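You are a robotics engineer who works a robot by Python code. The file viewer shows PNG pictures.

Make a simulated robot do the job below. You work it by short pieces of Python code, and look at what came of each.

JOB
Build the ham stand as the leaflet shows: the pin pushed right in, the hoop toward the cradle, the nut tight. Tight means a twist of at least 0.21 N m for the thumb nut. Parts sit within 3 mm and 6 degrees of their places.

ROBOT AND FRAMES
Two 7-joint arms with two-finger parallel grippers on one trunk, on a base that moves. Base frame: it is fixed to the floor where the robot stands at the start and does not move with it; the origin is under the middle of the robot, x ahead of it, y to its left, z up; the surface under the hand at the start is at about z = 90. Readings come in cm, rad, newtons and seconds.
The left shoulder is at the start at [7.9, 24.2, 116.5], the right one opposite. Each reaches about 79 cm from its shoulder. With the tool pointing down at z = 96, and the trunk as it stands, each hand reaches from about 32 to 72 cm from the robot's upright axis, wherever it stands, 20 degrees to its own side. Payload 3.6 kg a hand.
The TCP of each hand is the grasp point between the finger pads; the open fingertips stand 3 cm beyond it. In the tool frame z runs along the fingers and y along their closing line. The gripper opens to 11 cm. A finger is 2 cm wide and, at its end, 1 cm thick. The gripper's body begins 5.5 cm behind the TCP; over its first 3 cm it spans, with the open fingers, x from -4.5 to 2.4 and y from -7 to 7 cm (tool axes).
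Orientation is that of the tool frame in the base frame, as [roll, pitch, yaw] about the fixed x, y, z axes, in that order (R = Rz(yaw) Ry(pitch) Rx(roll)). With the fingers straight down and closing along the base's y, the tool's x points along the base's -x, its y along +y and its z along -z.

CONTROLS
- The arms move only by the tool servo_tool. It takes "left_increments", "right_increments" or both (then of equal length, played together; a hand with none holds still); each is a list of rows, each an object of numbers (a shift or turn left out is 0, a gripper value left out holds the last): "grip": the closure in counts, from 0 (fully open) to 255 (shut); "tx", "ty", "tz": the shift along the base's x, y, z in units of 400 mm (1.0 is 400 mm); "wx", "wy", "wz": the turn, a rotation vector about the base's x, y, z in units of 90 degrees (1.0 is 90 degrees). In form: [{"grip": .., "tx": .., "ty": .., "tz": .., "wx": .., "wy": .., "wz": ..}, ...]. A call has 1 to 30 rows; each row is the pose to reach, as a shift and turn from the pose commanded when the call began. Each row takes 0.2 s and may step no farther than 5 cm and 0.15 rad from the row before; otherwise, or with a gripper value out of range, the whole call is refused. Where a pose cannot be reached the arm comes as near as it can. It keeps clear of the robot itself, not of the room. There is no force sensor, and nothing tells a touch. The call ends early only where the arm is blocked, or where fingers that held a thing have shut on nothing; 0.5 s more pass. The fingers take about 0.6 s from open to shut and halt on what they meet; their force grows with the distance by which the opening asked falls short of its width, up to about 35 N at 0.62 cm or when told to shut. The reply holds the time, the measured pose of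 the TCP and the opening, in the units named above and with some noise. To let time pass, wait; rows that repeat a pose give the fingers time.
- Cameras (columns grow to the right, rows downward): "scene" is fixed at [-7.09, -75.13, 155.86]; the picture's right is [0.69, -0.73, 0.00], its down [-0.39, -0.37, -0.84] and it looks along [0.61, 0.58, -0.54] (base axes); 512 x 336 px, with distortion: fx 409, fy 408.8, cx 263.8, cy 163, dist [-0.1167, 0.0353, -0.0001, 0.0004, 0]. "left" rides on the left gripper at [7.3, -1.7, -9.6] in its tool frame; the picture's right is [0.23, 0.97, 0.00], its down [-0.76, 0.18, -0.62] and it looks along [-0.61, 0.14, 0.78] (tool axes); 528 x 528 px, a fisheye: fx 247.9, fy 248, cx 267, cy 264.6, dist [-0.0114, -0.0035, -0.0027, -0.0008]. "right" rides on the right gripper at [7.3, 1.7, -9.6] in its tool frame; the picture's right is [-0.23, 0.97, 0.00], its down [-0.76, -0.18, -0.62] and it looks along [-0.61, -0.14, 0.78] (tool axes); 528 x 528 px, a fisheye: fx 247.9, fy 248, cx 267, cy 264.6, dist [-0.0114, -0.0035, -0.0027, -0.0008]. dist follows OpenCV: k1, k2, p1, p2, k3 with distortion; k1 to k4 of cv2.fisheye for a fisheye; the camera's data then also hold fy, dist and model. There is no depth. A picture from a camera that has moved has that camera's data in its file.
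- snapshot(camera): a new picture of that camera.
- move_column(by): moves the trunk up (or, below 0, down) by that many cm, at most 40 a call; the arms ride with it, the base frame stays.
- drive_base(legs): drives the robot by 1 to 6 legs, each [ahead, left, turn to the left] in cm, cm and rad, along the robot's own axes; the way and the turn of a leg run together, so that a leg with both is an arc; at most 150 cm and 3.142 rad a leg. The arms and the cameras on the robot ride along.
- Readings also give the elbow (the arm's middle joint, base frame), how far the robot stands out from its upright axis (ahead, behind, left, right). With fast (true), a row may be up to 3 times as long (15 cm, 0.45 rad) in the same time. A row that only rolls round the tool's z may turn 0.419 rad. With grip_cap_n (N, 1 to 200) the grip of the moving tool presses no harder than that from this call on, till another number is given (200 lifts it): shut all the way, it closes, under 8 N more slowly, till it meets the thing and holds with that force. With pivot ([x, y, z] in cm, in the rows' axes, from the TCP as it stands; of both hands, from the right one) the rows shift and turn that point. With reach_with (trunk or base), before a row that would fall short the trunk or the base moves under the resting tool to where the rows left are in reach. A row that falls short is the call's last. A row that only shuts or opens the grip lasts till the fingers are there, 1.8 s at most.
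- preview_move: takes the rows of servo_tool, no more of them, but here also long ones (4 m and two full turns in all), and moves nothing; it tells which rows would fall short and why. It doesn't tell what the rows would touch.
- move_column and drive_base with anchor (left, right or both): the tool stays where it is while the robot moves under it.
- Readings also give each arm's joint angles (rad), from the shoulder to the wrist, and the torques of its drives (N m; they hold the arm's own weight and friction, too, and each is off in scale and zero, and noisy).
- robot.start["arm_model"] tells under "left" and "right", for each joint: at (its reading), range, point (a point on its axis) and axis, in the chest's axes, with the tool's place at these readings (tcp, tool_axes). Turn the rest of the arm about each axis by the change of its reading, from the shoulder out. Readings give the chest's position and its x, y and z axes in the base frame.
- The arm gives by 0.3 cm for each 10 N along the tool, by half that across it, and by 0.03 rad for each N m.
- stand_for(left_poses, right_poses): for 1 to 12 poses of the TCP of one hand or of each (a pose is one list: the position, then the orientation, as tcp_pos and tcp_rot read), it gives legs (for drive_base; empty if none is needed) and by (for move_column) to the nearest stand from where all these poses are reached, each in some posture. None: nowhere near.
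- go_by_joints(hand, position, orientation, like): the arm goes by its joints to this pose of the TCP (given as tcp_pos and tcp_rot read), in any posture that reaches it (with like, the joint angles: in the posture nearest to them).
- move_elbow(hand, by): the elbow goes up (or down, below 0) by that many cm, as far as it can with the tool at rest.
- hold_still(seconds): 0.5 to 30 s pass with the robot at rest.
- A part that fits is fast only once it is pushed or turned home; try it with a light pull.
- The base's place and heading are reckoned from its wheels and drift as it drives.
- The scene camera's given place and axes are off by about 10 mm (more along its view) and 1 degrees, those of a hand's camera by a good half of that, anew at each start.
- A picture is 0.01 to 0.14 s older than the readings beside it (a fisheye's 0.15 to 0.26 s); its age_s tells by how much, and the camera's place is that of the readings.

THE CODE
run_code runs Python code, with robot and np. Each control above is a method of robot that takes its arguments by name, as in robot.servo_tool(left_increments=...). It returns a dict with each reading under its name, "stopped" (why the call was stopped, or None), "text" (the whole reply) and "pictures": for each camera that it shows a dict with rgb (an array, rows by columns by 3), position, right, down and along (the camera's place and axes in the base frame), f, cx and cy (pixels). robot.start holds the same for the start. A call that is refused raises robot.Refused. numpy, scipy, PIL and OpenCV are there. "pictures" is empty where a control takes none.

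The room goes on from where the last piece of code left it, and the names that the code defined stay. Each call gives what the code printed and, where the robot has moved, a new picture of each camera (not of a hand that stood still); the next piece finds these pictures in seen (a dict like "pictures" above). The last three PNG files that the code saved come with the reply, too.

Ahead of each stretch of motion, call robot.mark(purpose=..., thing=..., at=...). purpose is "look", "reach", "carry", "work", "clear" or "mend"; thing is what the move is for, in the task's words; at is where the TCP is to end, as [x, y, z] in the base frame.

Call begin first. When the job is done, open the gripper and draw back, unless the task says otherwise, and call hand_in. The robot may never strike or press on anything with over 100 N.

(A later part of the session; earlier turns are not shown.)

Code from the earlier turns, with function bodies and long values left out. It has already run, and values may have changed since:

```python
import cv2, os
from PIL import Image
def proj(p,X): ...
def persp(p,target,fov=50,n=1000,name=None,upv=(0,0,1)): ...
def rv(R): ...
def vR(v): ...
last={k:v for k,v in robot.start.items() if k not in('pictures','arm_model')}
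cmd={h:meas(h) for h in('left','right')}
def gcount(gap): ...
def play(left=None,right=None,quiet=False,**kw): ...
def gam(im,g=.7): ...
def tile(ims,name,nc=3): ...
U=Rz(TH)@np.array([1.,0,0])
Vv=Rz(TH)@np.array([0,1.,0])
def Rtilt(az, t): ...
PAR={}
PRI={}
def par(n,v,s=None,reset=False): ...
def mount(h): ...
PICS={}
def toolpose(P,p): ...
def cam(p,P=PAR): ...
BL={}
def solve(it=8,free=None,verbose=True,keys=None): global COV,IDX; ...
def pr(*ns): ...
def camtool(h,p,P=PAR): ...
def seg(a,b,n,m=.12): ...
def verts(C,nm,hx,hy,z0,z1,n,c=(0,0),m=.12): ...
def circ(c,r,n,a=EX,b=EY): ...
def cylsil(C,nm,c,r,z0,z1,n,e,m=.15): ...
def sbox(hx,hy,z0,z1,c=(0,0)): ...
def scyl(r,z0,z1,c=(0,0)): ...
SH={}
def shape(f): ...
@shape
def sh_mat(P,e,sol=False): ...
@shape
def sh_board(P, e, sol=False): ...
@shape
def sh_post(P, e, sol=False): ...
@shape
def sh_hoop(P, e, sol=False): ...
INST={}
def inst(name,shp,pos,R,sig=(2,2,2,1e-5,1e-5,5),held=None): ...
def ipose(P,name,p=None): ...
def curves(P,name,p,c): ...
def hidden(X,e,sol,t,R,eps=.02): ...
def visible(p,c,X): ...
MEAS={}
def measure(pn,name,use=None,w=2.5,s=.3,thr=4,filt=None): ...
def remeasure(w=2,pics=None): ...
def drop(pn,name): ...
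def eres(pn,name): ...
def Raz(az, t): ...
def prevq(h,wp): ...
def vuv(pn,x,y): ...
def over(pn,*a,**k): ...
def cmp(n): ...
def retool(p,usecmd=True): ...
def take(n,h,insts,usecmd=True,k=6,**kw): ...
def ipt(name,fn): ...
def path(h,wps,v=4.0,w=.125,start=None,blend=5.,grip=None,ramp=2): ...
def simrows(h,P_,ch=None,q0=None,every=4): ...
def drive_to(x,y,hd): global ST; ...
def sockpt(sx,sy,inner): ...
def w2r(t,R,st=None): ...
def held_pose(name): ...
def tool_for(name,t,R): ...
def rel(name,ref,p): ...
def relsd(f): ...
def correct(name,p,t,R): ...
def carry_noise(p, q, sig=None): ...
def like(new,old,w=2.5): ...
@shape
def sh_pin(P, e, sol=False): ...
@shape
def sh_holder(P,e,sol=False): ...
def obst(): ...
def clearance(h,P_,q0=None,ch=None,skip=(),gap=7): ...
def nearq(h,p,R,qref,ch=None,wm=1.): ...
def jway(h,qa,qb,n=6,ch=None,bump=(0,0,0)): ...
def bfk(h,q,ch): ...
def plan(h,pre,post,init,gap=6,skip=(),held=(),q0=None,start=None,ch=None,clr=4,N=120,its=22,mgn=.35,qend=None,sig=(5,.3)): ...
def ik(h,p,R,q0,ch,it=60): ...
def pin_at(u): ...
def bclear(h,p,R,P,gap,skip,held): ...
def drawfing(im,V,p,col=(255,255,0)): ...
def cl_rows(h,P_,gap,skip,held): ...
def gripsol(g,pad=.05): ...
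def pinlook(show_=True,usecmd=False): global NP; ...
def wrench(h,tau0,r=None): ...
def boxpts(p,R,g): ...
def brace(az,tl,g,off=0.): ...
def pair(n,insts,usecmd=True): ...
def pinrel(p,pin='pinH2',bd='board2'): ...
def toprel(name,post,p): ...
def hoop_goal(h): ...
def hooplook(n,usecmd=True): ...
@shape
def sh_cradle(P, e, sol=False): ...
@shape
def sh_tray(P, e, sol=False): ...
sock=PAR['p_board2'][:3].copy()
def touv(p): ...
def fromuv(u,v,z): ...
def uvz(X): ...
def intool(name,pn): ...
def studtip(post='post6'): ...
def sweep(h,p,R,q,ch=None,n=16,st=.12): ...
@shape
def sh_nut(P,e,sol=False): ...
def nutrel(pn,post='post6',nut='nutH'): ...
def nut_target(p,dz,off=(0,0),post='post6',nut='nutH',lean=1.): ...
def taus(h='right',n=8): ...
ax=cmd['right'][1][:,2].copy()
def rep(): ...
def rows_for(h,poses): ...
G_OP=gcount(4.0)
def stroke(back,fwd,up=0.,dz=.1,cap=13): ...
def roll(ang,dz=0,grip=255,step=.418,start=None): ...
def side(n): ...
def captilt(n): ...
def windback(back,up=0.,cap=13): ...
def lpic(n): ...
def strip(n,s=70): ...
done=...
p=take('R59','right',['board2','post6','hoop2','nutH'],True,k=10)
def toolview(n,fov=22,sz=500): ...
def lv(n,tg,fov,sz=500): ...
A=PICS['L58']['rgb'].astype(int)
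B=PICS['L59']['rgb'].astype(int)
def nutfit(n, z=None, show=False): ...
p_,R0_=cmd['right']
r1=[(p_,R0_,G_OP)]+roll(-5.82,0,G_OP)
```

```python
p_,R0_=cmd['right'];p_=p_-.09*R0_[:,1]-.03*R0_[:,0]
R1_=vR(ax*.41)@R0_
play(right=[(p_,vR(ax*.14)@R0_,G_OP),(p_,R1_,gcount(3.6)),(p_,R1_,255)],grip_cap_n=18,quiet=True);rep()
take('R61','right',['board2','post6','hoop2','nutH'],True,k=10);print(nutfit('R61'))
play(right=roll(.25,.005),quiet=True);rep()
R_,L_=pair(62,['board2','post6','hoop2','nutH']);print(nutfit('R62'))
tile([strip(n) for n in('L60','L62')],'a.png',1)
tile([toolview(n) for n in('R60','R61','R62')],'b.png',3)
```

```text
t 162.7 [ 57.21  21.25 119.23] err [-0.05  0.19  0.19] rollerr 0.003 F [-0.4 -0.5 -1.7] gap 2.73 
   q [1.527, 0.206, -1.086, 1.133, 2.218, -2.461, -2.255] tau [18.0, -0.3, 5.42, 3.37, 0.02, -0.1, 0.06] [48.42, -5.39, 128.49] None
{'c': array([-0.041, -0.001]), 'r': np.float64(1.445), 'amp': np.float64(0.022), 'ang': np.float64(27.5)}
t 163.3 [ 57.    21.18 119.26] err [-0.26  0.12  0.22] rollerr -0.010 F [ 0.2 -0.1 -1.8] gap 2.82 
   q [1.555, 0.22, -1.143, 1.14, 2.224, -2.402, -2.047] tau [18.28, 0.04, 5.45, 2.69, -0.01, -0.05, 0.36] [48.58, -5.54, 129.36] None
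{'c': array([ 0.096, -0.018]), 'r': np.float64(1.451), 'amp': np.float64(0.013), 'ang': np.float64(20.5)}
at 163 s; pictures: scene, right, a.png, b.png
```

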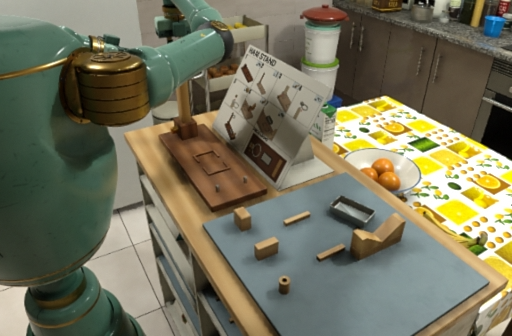

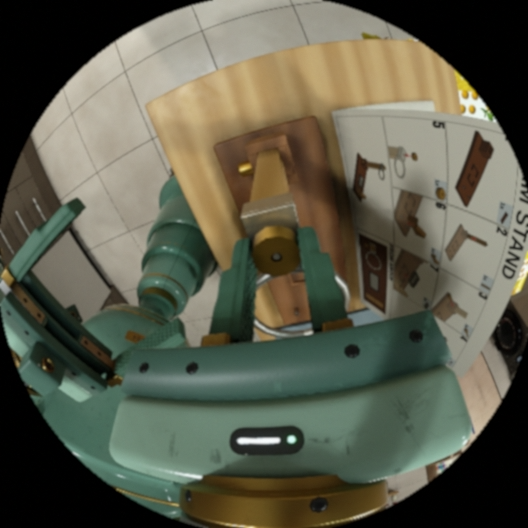

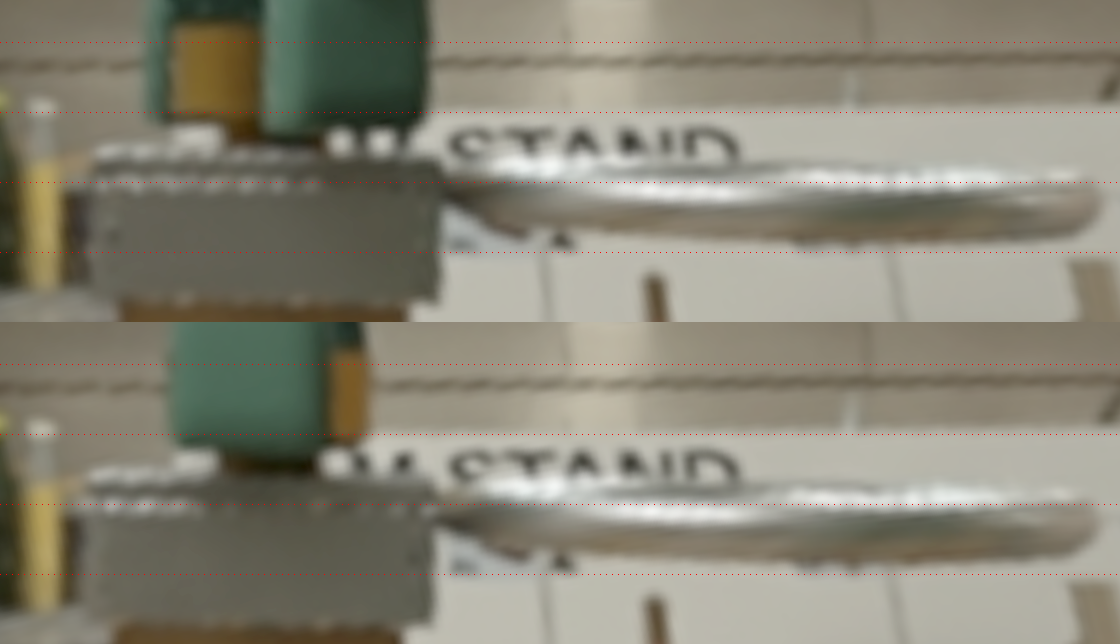

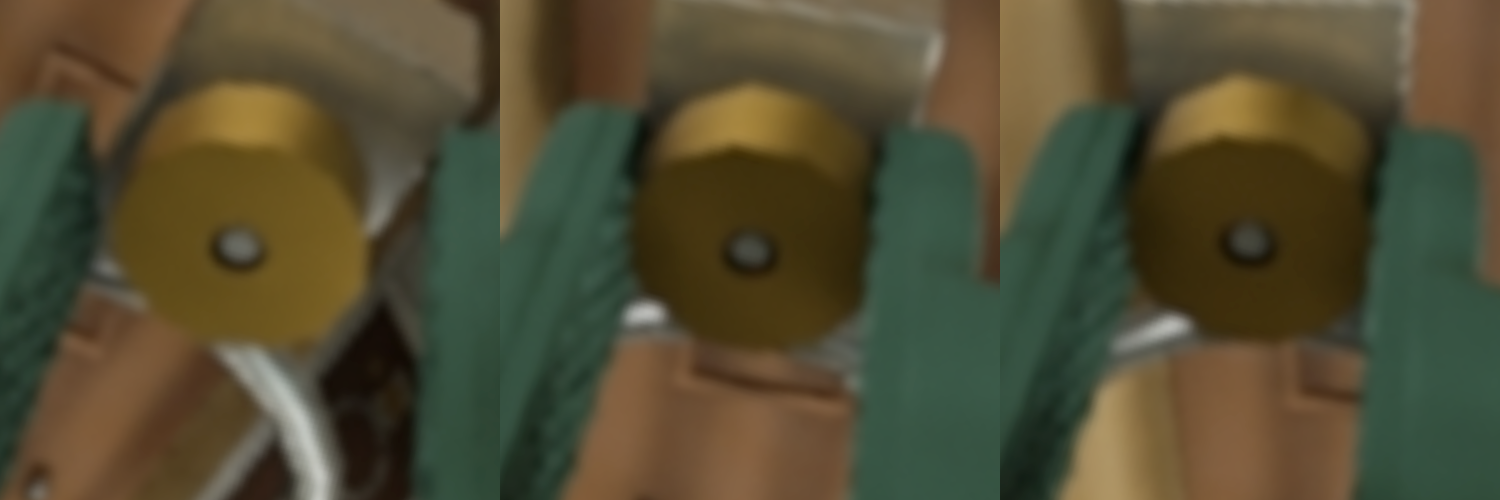

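```python
play(right=roll(.12,.0),grip_cap_n=26,quiet=True);rep()
R_,L_=pair(63,['board2','post6','hoop2','nutH']);print(nutfit('R63'))
tile([strip(n) for n in('L60','L63')],'a.png',1)
tile([toolview(n) for n in('R61','R62','R63')],'b.png',3)
tile([over('R61',sock+[0,0,8]-3*Vv,60,700,upv=Vv),over('R63',sock+[0,0,8]-3*Vv,60,700,upv=Vv)],'c.png',2)
```

```text
t 164.1 [ 57.    21.17 119.24] err [-0.26  0.11  0.2 ] rollerr -0.007 F [0.7 0.4 0.3] gap 2.9 
   q [1.569, 0.225, -1.171, 1.136, 2.234, -2.375, -1.939] tau [19.05, 0.03, 6.46, 2.75, -0.11, -0.07, 0.19] [48.8, -5.79, 129.94] None
{'c': array([ 0.297, -0.013]), 'r': np.float64(1.473), 'amp': np.float64(0.003), 'ang': np.float64(18.1)}
at 164 s; pictures: scene, right, a.png, b.png, c.png
```

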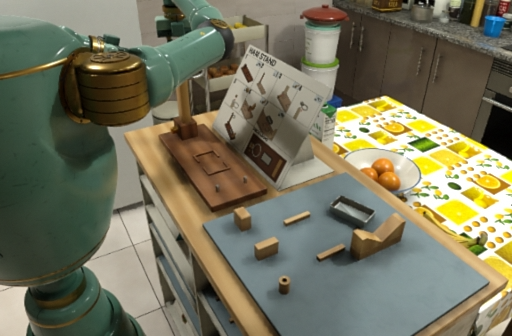

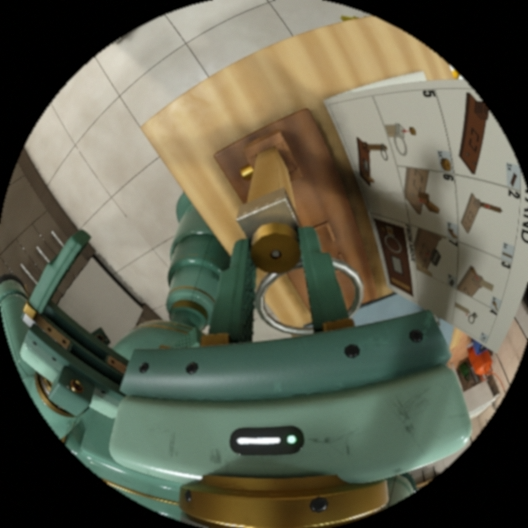

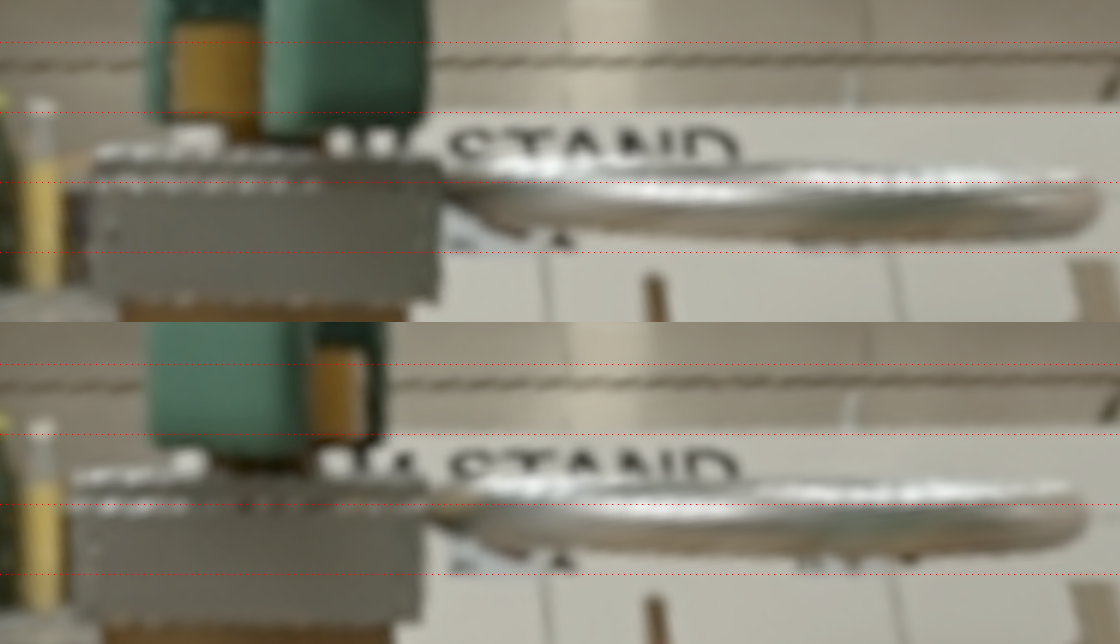

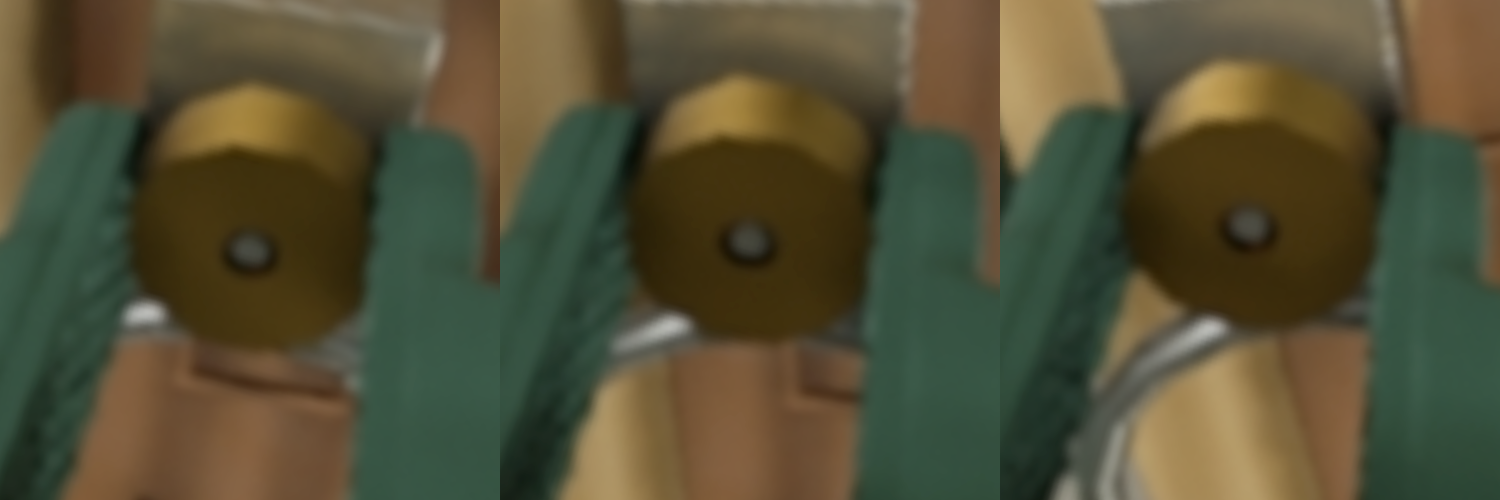

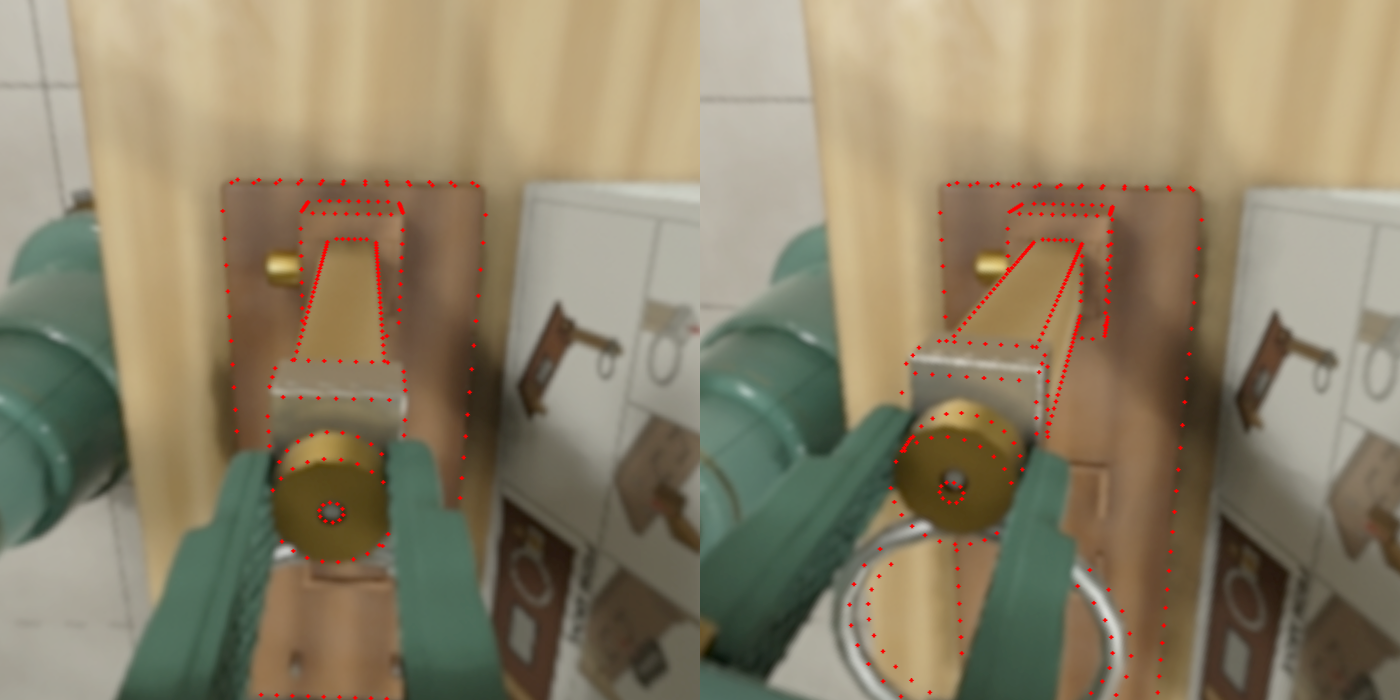

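```python
p_,R0_=cmd['right'];R1_=vR(-ax*.25)@R0_
play(right=[(p_,R0_,gcount(3.5)),(p_,R1_,gcount(3.5)),(p_,R1_,255)],grip_cap_n=30,quiet=True);rep()
take('R64','right',['board2','post6','hoop2','nutH'],True,k=10);print(nutfit('R64'))
play(right=roll(.16,.0),quiet=True);rep()
R_,L_=pair(65,['board2','post6','hoop2','nutH']);print(nutfit('R65'))
tile([strip(n) for n in('L60','L65')],'a.png',1)
tile([toolview(n) for n in('R61','R64','R65')],'b.png',3)
```

```text
t 165.7 [ 57.06  21.13 119.17] err [-0.2   0.07  0.13] rollerr -0.004 F [-1.  -1.1 -1.7] gap 2.69 
   q [1.541, 0.216, -1.119, 1.145, 2.22, -2.428, -2.154] tau [17.82, -0.58, 5.56, 3.06, 0.15, -0.14, 0.07] [48.89, -5.42, 129.15] None
{'c': array([0.367, 0.001]), 'r': np.float64(1.454), 'amp': np.float64(0.014), 'ang': np.float64(21.1)}
t 166.3 [ 57.05  21.18 119.16] err [-0.21  0.12  0.12] rollerr -0.017 F [ 0.4  1.5 -0.4] gap 2.7 
   q [1.56, 0.222, -1.154, 1.14, 2.229, -2.393, -2.026] tau [19.23, -0.23, 5.9, 2.72, 0.02, 0.18, 0.53] [48.3, -5.8, 129.51] None
{'c': array([ 0.368, -0.014]), 'r': np.float64(1.467), 'amp': np.float64(0.012), 'ang': np.float64(24.0)}
at 166 s; pictures: scene, right, a.png, b.png
```

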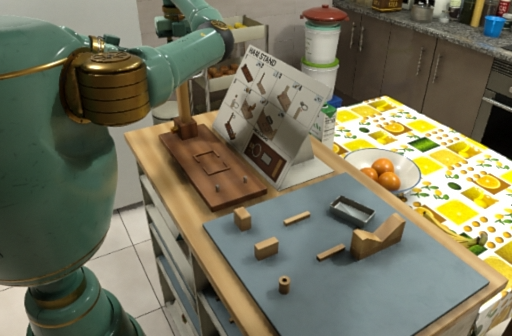

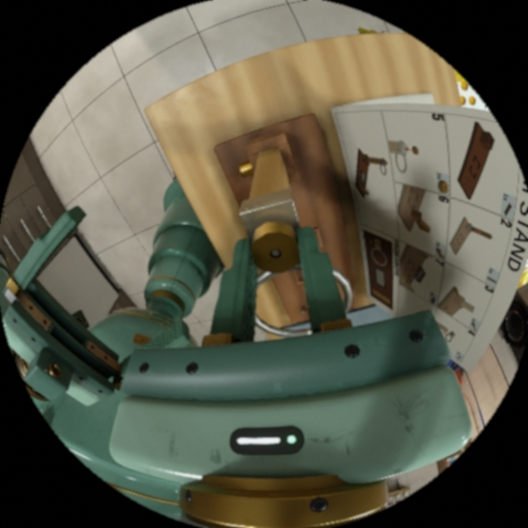

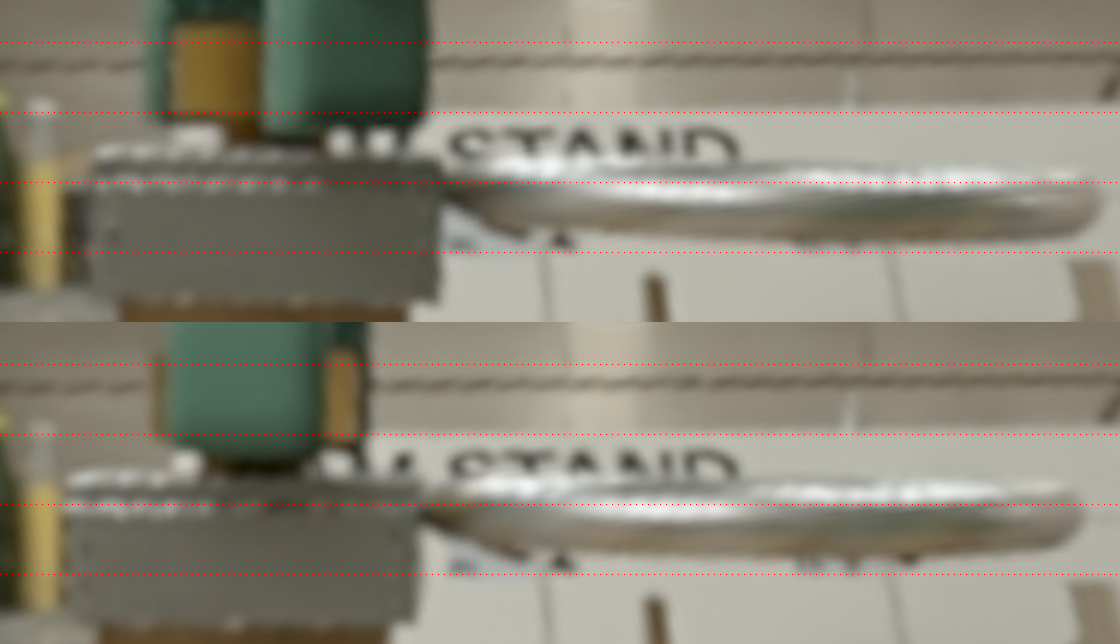

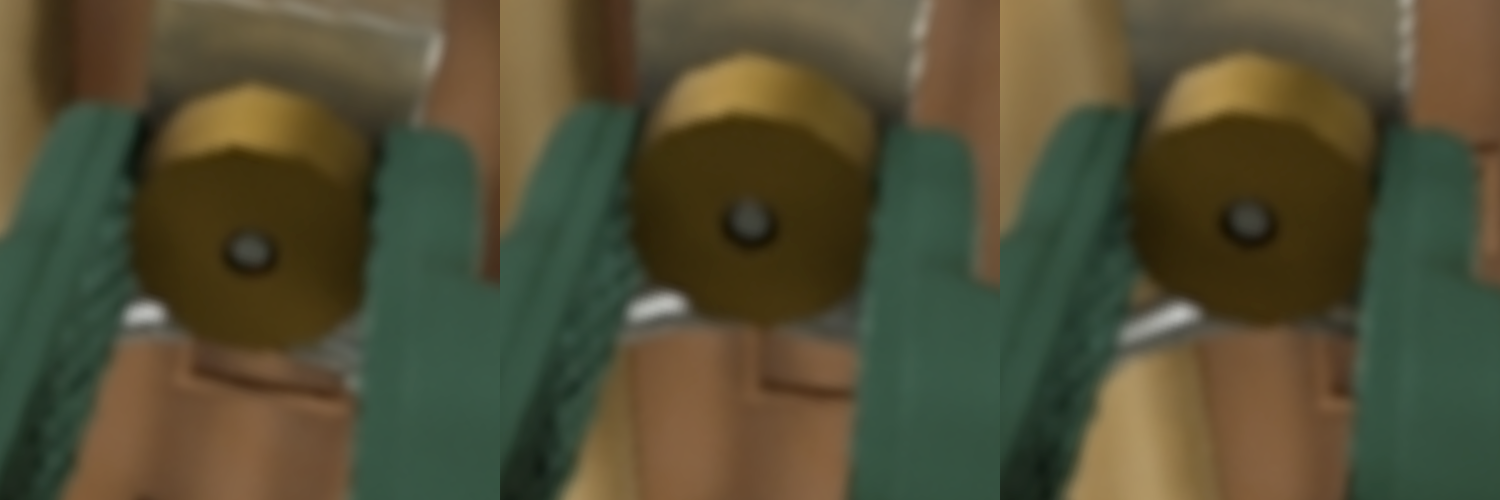

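```python
def clone(new,old,parent=None,sig=None):
    I=INST[old];v=PAR['p_'+old].copy()
    par('p_'+new,PRI['p_'+old][0],PRI['p_'+old][1] if sig is None else sig,True);PAR['p_'+new][:]=v;INST[new]=dict(shape=I['shape'],R=I['R'],held=parent if parent else I['held'])
print(PRI['p_post6'],PRI['p_hoop2'],PRI['p_board2'])
clone('post7','post6');PAR['p_post7'][3]=.2
inst('hoop3','hoop',[0,0,23.35],np.eye(3),sig=(.1,.1,.2,1,1,2),held='post7')
inst('nut1','nut',[0,0,25],np.eye(3),sig=(.03,.03,.2,.2,.2,1e-5),held='post7')
for n in('R65','L65'): PICS[n]['insts']=['board2','post7','hoop3','nut1']
carry_noise(PICS['L65'],PICS['L49'])
measure('R65','nut1','top|und|hole',w=3);measure('R65','hoop3','tx|by\\+|r',w=3);measure('R65','post7','v\\+\\+|v-\\+|v\\+-',w=2.5);measure('R65','board2','tx|ty|stx|sty',w=2.5)
measure('L65','post7','v',w=3);measure('L65','hoop3','v|bx-',w=3)
solve();remeasure(2,['R65','L65']);solve();remeasure(1.5,['R65','L65']);solve()
for k in MEAS:
    if k[0][1:]=='65':eres(*k)
pr('p_post7','p_hoop3','p_nut1','n_R65','n_L65')
tile([over('R65',sock+[0,0,12]-2*Vv,50,800,upv=Vv),over('L65',sock+[0,0,16]-3*Vv,75,800)],'a.png',2)
```

```text
(array([0., 0., 0., 0., 0., 0.]), array([0.05, 0.05, 0.03, 1.  , 1.  , 1.  ])) (array([ 0.   ,  0.   , 23.428,  0.   ,  0.   ,  0.   ]), array([0.1 , 0.1 , 0.15, 6.  , 1.5 , 2.  ])) (array([57.177, 21.445, 92.159,  0.   ,  0.   ,  0.   ]), array([0.4 , 0.4 , 0.02, 0.  , 0.  , 0.7 ]))
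its 8 step 0.0758
its 8 step 0.0056
its 8 step 0.0061
R65 nut1 top:0.07(14) und:-0.16(9) hole:0.33(6)
R65 hoop3 tx-:-0.87(2) tx+:0.33(4) by+:-0.11(1) ro:-0.08(8) ri:0.26(5)
R65 post7 v-+:0.04(26) v+-:-0.73(14) v++:0.88(2)
R65 board2 tx-:0.53(5) tx+:-0.11(3) ty-:-0.34(3) ty+:0.37(6) stx-:0.05(2) stx+:-0.19(6) sty-:-0.68(1) sty+:0.06(8)
L65 post7 v--:-0.26(24) v-+:0.11(25) v+-:0.09(25)
L65 hoop3 bx-:-0.16(8) v--:-1.08(1) v-+:0.08(3)
p_post7 [-0.01  -0.01  -0.001  0.53   0.006 -0.439] +- [0.034 0.043 0.03  0.156 0.193 0.41 ]
p_hoop3 [ 0.007  0.05  23.212  0.737 -0.214  0.47 ] +- [0.029 0.027 0.081 0.376 0.433 0.444]
p_nut1 [ 0.001  0.005 25.08   0.043 -0.002  0.   ] +- [0.025 0.027 0.087 0.196 0.198 0.   ]
n_R65 [-0.076 -0.039 -0.002  0.122 -0.132  0.499] +- [0.074 0.056 0.066 0.123 0.177 0.167]
n_L65 [ 0.112 -0.004 -0.203  0.257  0.067 -0.087] +- [0.086 0.068 0.076 0.166 0.246 0.243]
at 166 s; pictures: a.png
```

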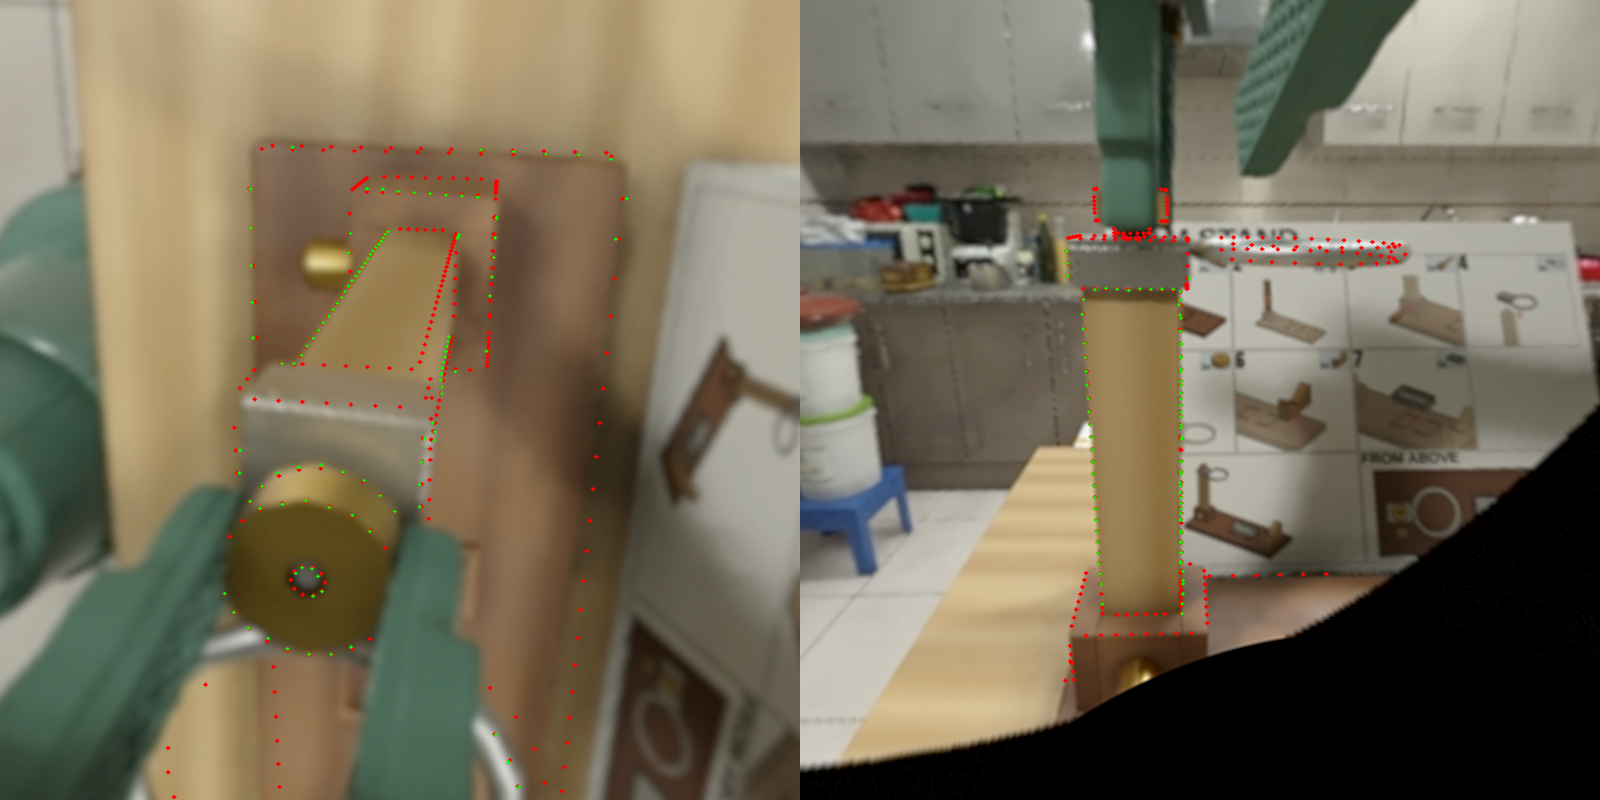

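```python
tc,Rc=ipose(PAR,'cradle0');azc=np.degrees(np.arctan2(Rc[1,0],Rc[0,0]));print(tc,azc)
p_,R0_=cmd['right'];az0=np.degrees(np.arctan2(R0_[1,0],R0_[0,0]));print(az0)
hc,Rhc=w2r(tc+[0,0,7.8],Rtilt(azc,0))
p1=p_+.12*Vv;R1_=vR(-ax*.016)@R0_
wps=[(p1+[0,0,4.5],R1_),(fromuv(3.7,-15,123),Rtilt(az0-14,0)),(fromuv(11.5,-42,112),Rtilt(15,0)),(hc+[0,0,6]+.5*Vv,Rhc),(hc,Rhc)]
rows=path('right',wps,v=4.4,blend=7,grip=gcount(5.2),start=(p1,R1_))
q=simrows('right',rows,every=3);cl_rows('right',rows,5.2,(),())
print([uvz(r[0]).round(1) for r in rows[:6]])
print(prevq('right',rows+[(hc-[0,0,4],Rhc,None)]))
```

```text
[ 57.155 -47.817  91.191] -16.73540951731862
65.25034430067313
   2 [ 1.66  0.35 -1.22  1.26  2.43 -2.45 -1.88] elbow [ 50. -10. 133.] wrist [ 57.  17. 142.]
   5 [ 1.66  0.77 -1.28  1.67  2.53 -2.39 -1.67] elbow [ 50. -22. 132.] wrist [ 57.   4. 141.]
   8 [ 1.51  1.15 -1.23  1.9   2.42 -2.27 -1.65] elbow [ 46. -33. 130.] wrist [ 57.  -8. 137.]
   11 [ 1.31  1.5  -1.19  1.95  2.24 -2.   -1.84] elbow [ 39. -42. 130.] wrist [ 58. -20. 132.]
   14 [ 1.23  1.75 -1.31  1.82  2.12 -1.7  -2.08] elbow [ 32. -45. 132.] wrist [ 58. -32. 128.]
   17 [ 1.2   1.83 -1.47  1.51  2.14 -1.5  -2.31] elbow [ 30. -46. 133.] wrist [ 58. -45. 125.]
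   20 [ 1.18  1.75 -1.67  1.34  2.14 -1.24 -2.48] elbow [ 32. -45. 132.] wrist [ 58. -48. 118.]
  rows 21 err 0.001 margin 0.33 maxdq 0.16
[ 1.1  3.   3.5  4.   3.6  4.2  6.8 10.  11.9 10.2  8.7  6.6  5.7  7.5 11.1  9.3  6.7  5.4  3.1  0.4 -0.4]
[array([  0.1,  -0.2, 120.5]), array([  0.2,  -0.6, 122.9]), array([  1.1,  -4.2, 123.4]), array([  2.1,  -8.3, 123.2]), array([  3.1, -12.5, 122.9]), array([  4.2, -16.5, 122. ])]
every row is in reach
at 166 s; pictures: scene
```

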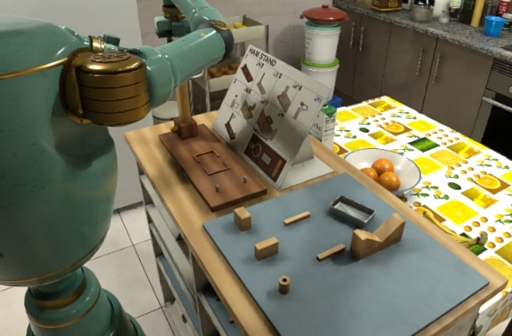

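```python
robot.mark(purpose='clear',thing='thumb nut',at=(p1+[0,0,4]).round(1).tolist())
play(right=[(p1,R1_,255),(p1,R1_,gcount(5.))],quiet=True)
robot.mark(purpose='reach',thing='cradle',at=(hc-[0,0,3.9]).round(1).tolist())
rows=path('right',wps,v=4.4,blend=7,grip=gcount(5.8))
play(right=rows,grip_cap_n=200)
p=take('R66','right',['cradle0','tray0'],k=10);carry_noise(p,PICS['R44'])
L_=take('L66','left',['board2','post7','hoop3','nut1'],False,k=10);carry_noise(L_,PICS['L49'])
tile([cv2.resize(p['rgb'],(800,800),interpolation=cv2.INTER_CUBIC),over('R66',tc+2*U+[0,0,3],70,800)],'a.png',2)
tile([strip(n) for n in('L60','L65','L66')],'b.png',1)
```

```text
t 171.9 stopped None base [3.71, 2.13, 0.502] chest [5.88, 3.26, 130.68]
left [ 45.92  25.93 119.58] err [-0.196  0.066  0.408] rerr [ 0.02 -0.3   0.25] gap 10.47 
   q [0.908, 0.435, -0.934, 2.185, 0.752, -1.419, 1.107] tau [10.71, -0.61, 5.82, 2.4, -0.32, 0.47, 0.02] elbow [10.69, 46.16, 112.52]
right [ 57.34 -47.6   99.12] err [-0.268 -0.111  0.075] rerr [-0.06  0.16  0.2 ] gap 5.83 
   q [1.218, 1.756, -1.7, 1.346, 2.138, -1.26, -2.477] tau [4.1, 5.5, 6.03, -0.45, -0.03, -0.02, 0.02] elbow [31.68, -45.72, 131.52]
at 172 s; pictures: scene, right, a.png, b.png
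```

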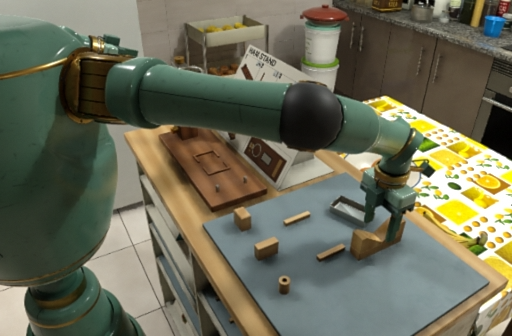

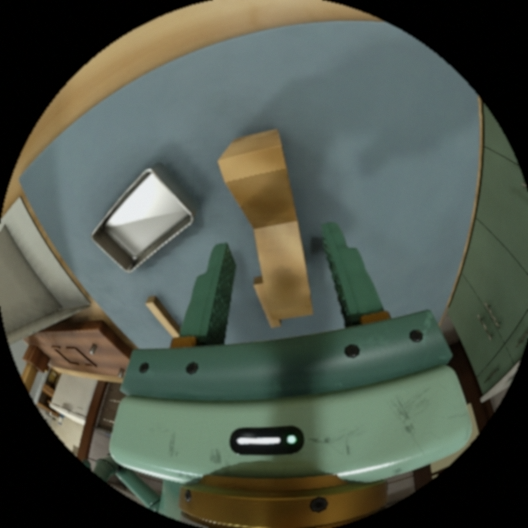

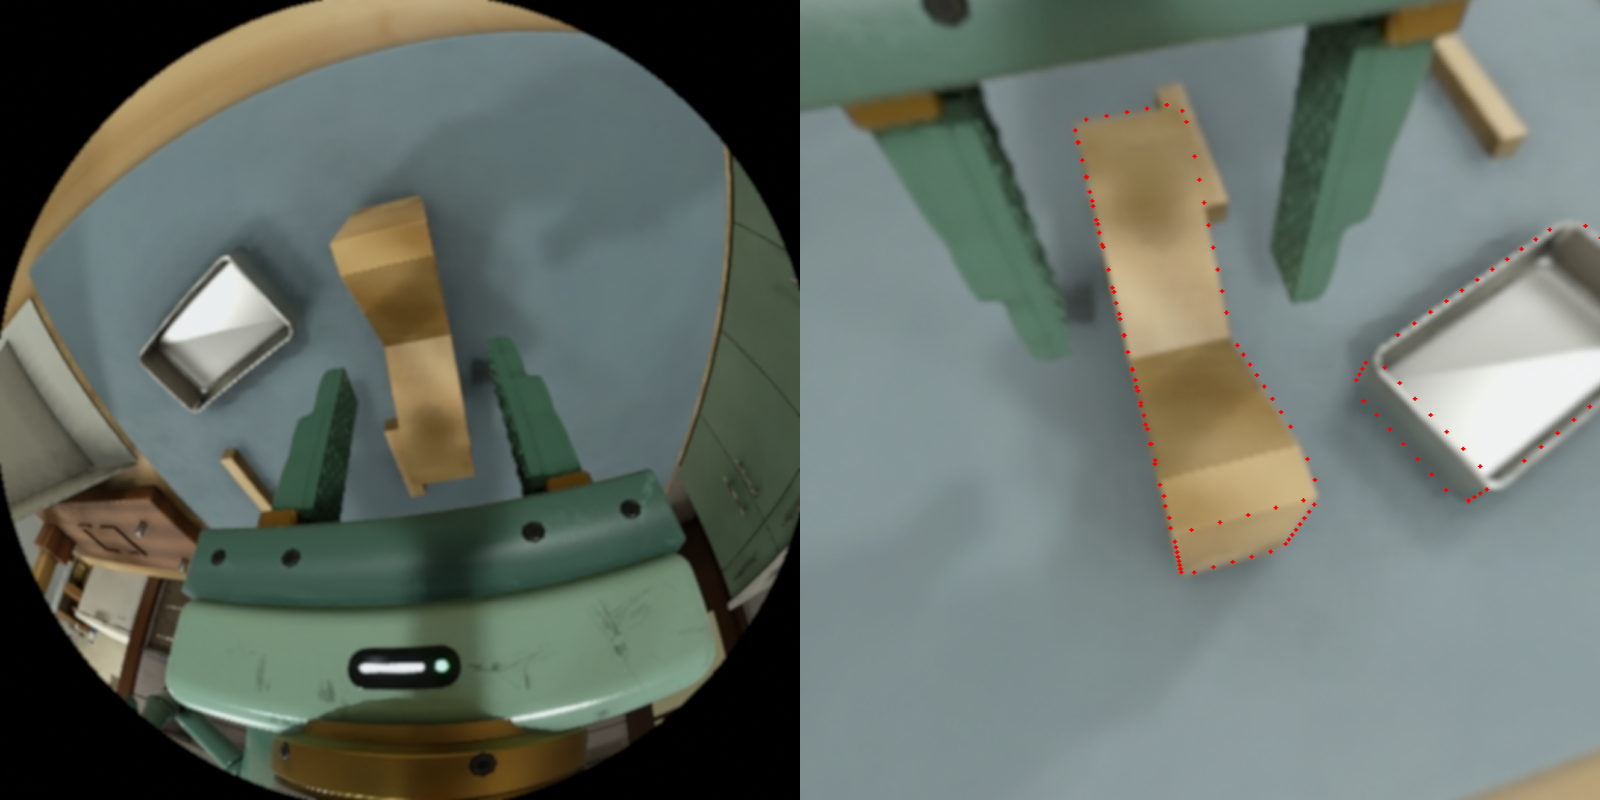

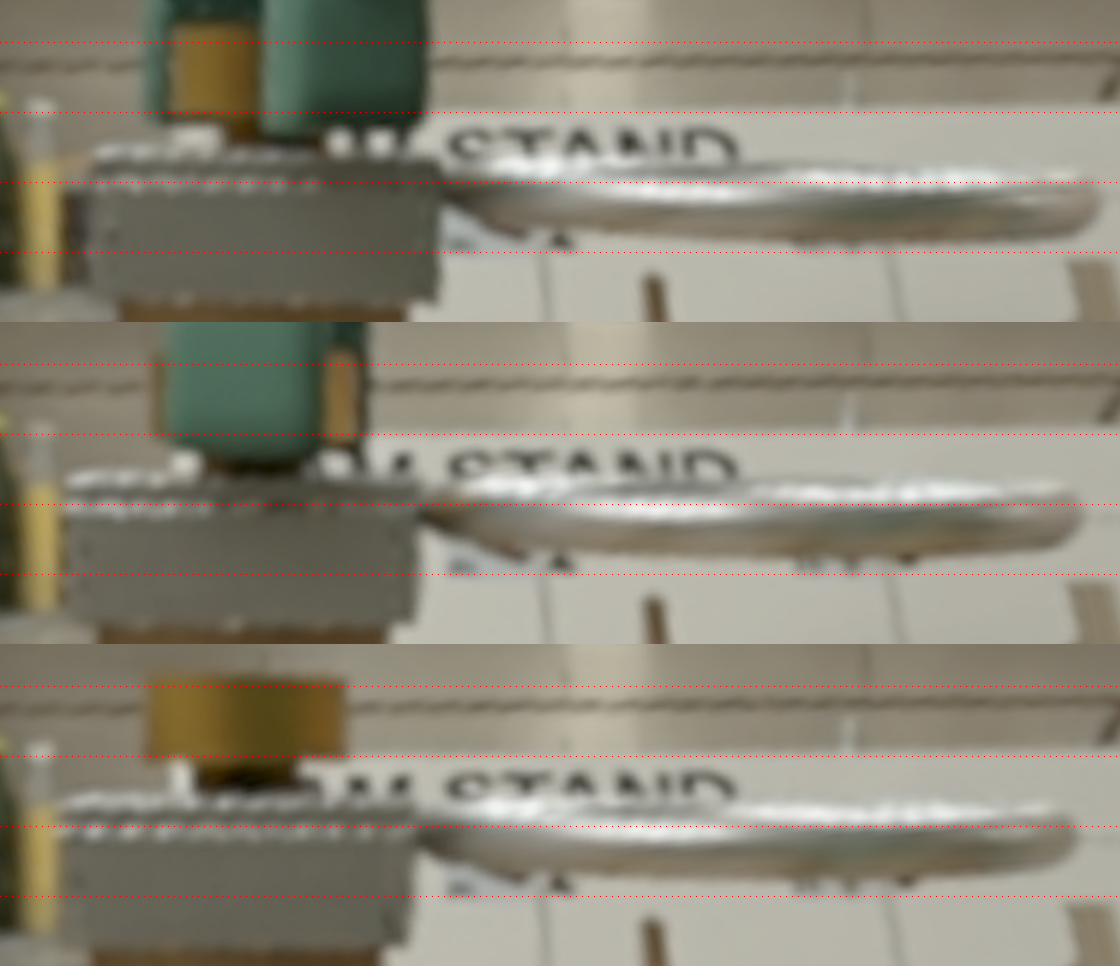

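```python
_shc=SH['cradle']
@shape
def sh_cradle(P,e,sol=False):
    C=_shc(P,e,sol)
    if sol: return C
    L,W,H,Hm,fl=P['d_cradle'];C['m']=seg([0,-W/2,Hm+.01],[0,W/2,Hm+.01],6)
    for s,a in((1,'+'),(-1,'-')): C['f'+a]=seg([s*(L/2-fl),-W/2,H],[s*(L/2-fl),W/2,H],5)
    return C
for k in [k for k in BL if k[0] in('R65','L65')]: BLold=globals().setdefault('BLold',{});BLold[k]=BL.pop(k)
for k in [k for k in MEAS if k[0] in('R65','L65')]: MEAS.pop(k)
measure('R66','cradle0','v\\+\\+|te|sl|tf|bx\\+|m|f\\+',w=2.5)
solve();remeasure(1.5,['R66']);solve();eres('R66','cradle0');pr('p_cradle0','d_cradle','n_R66','m_right')
def intool6(name,pn):
    def f():
        t,R=ipose(PAR,name,PICS[pn]);a,Q=toolpose(PAR,PICS[pn]);return np.r_[Q.T@(t-a),np.degrees(rv(Q.T@R@np.diag([1.,-1,-1])))]
    return f
print(relsd(intool6('cradle0','R66')))
tile([over('R66',tc+2*U+[0,0,3],55,800),over('R66',PAR['p_tray0'][:3]+[0,0,2],32,800)],'a.png',2)
```

```text
its 5 step 0.0025
its 3 step 0.0006
R66 cradle0 bx+:0.00(5) v++:0.04(8) te+:-0.11(4) sl++:-0.39(8) tf++:0.06(2) sl+-:0.06(8) tf+-:0.15(2) te-:-0.07(4) sl-+:-0.10(6) tf-+:-0.51(2) sl--:0.05(8) tf--:0.02(2) m:0.08(6) f+:0.03(5)
p_cradle0 [ 57.152 -47.815  91.182   0.      0.     -1.744] +- [0.051 0.05  0.049 0.    0.    0.122]
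d_cradle [12.317  3.173  6.106  2.679  1.204] +- [0.023 0.009 0.027 0.027 0.011]
n_R66 [-0.027  0.03   0.176  0.221 -0.174  0.08 ] +- [0.052 0.048 0.048 0.183 0.132 0.12 ]
m_right [ 1.474 -0.104 -0.295 -0.408 -0.31  -0.184] +- [0.027 0.022 0.035 0.111 0.114 0.057]
(array([ 0.18 , -0.   ,  8.042, -0.219, -0.04 ,  0.195]), array([0.026, 0.019, 0.046, 0.184, 0.128, 0.094]))
at 172 s; pictures: a.png
```

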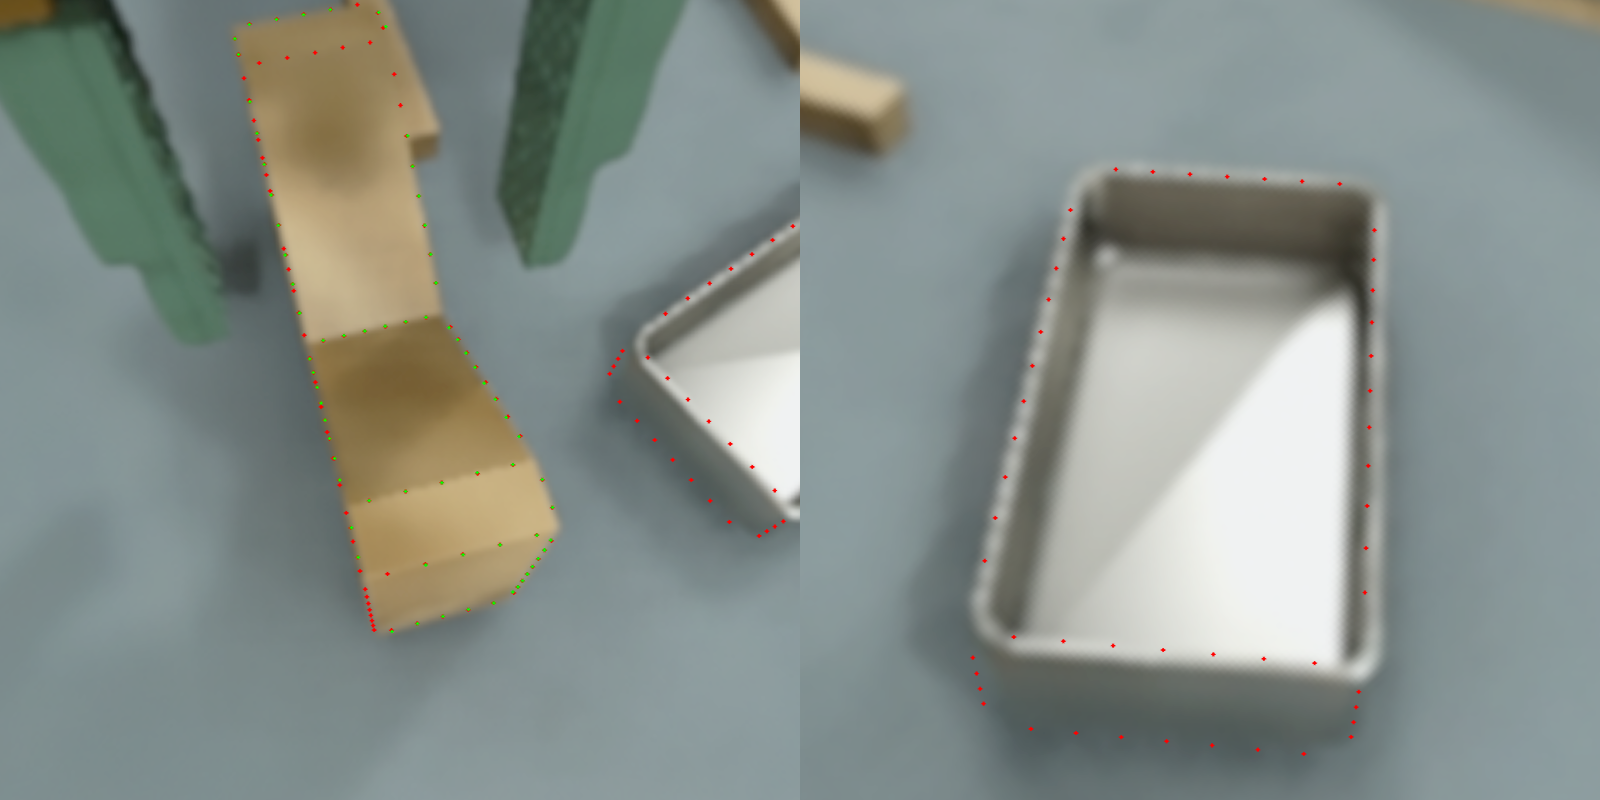

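```python
d=intool6('cradle0','R66')();a,Q=w2r(*toolpose(PAR,PICS['R66']))
tgt=cmd['right'][0]+Q@(d[:3]-[0,0,3.9]);Rg=vR(Q@np.radians(d[3:]))@cmd['right'][1]
rows=path('right',[(tgt,Rg)],v=2,grip=gcount(4.8))
play(right=rows+[(tgt,Rg,255)])
if not last['stopped'] and 2.8<last['right_finger_gap']<3.3:
    a,Q=ipose(PAR,'board2');cplace=a+Q@[-.05,-32.58,0]
    robot.mark(purpose='carry',thing='cradle',at=(w2r(cplace,Q)[0]+[0,0,3.9]).round(1).tolist())
    play(right=path('right',[(tgt+[0,0,3.5],Rg)],v=2,grip=255))
    inst('cradleH','cradle',[0,0,3.9],np.diag([1.,-1,-1]),sig=(.2,.03,.2,.3,1,.3),held='tool')
    p=take('R67','right',['cradleH','tray0'],k=10);carry_noise(p,PICS['R46'])
    measure('R67','cradleH','v\\+\\+|te|sl|tf|bx\\+|m|f\\+',w=4)
    solve();remeasure(1.5,['R67']);solve();pr('p_cradleH','d_cradle');eres('R67','cradleH')
    tile([over('R67',ipose(PAR,'cradleH',p)[0]+2*U+[0,0,3],75,800)],'a.png',1)
```

```text
t 174.3 stopped None base [3.71, 2.13, 0.502] chest [5.89, 3.27, 130.68]
left [ 45.92  25.94 119.57] err [-0.196  0.076  0.398] rerr [ 0.02 -0.3   0.25] gap 10.47 
   q [0.908, 0.435, -0.934, 2.185, 0.752, -1.419, 1.107] tau [10.76, -0.31, 5.93, 2.29, -0.35, 0.47, 0.04] elbow [10.69, 46.16, 112.52]
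right [ 57.52 -47.56  95.12] err [-0.276 -0.047  0.216] rerr [-0.05 -0.13  0.23] gap 3.18 
   q [1.169, 1.676, -1.789, 1.271, 2.157, -1.105, -2.559] tau [4.07, 6.65, 4.9, -0.41, -0.08, -0.11, 0.04] elbow [33.75, -44.37, 130.09]
t 175.4 stopped None base [3.71, 2.13, 0.502] chest [5.89, 3.26, 130.68]
left [ 45.92  25.93 119.57] err [-0.196  0.066  0.398] rerr [ 0.02 -0.3   0.25] gap 10.47 
   q [0.908, 0.435, -0.934, 2.185, 0.752, -1.419, 1.107] tau [10.99, -0.25, 5.81, 2.18, -0.32, 0.46, 0.07] elbow [10.69, 46.16, 112.52]
right [ 57.62 -47.56  98.63] err [-0.176 -0.047  0.226] rerr [-0.05 -0.13  0.23] gap 3.18 
   q [1.192, 1.744, -1.693, 1.337, 2.136, -1.236, -2.482] tau [4.58, 5.67, 6.05, -0.54, 0.1, -0.14, 0.04] elbow [32.02, -45.14, 131.36]
its 5 step 0.0025
its 2 step 0.0018
p_cradleH [-0.025  0.013  3.822  0.027 -0.085 -0.03 ] +- [0.025 0.017 0.042 0.176 0.117 0.114]
d_cradle [12.32   3.168  6.112  2.697  1.209] +- [0.023 0.008 0.026 0.025 0.008]
R67 cradleH bx+:-0.13(5) v++:0.09(8) te+:-0.04(4) sl++:-0.10(6) tf++:-0.02(2) sl+-:-0.04(5) tf+-:0.37(2) sl-+:-0.02(5) m:0.12(6) f+:0.02(5)
at 175 s; pictures: scene, right, a.png
```

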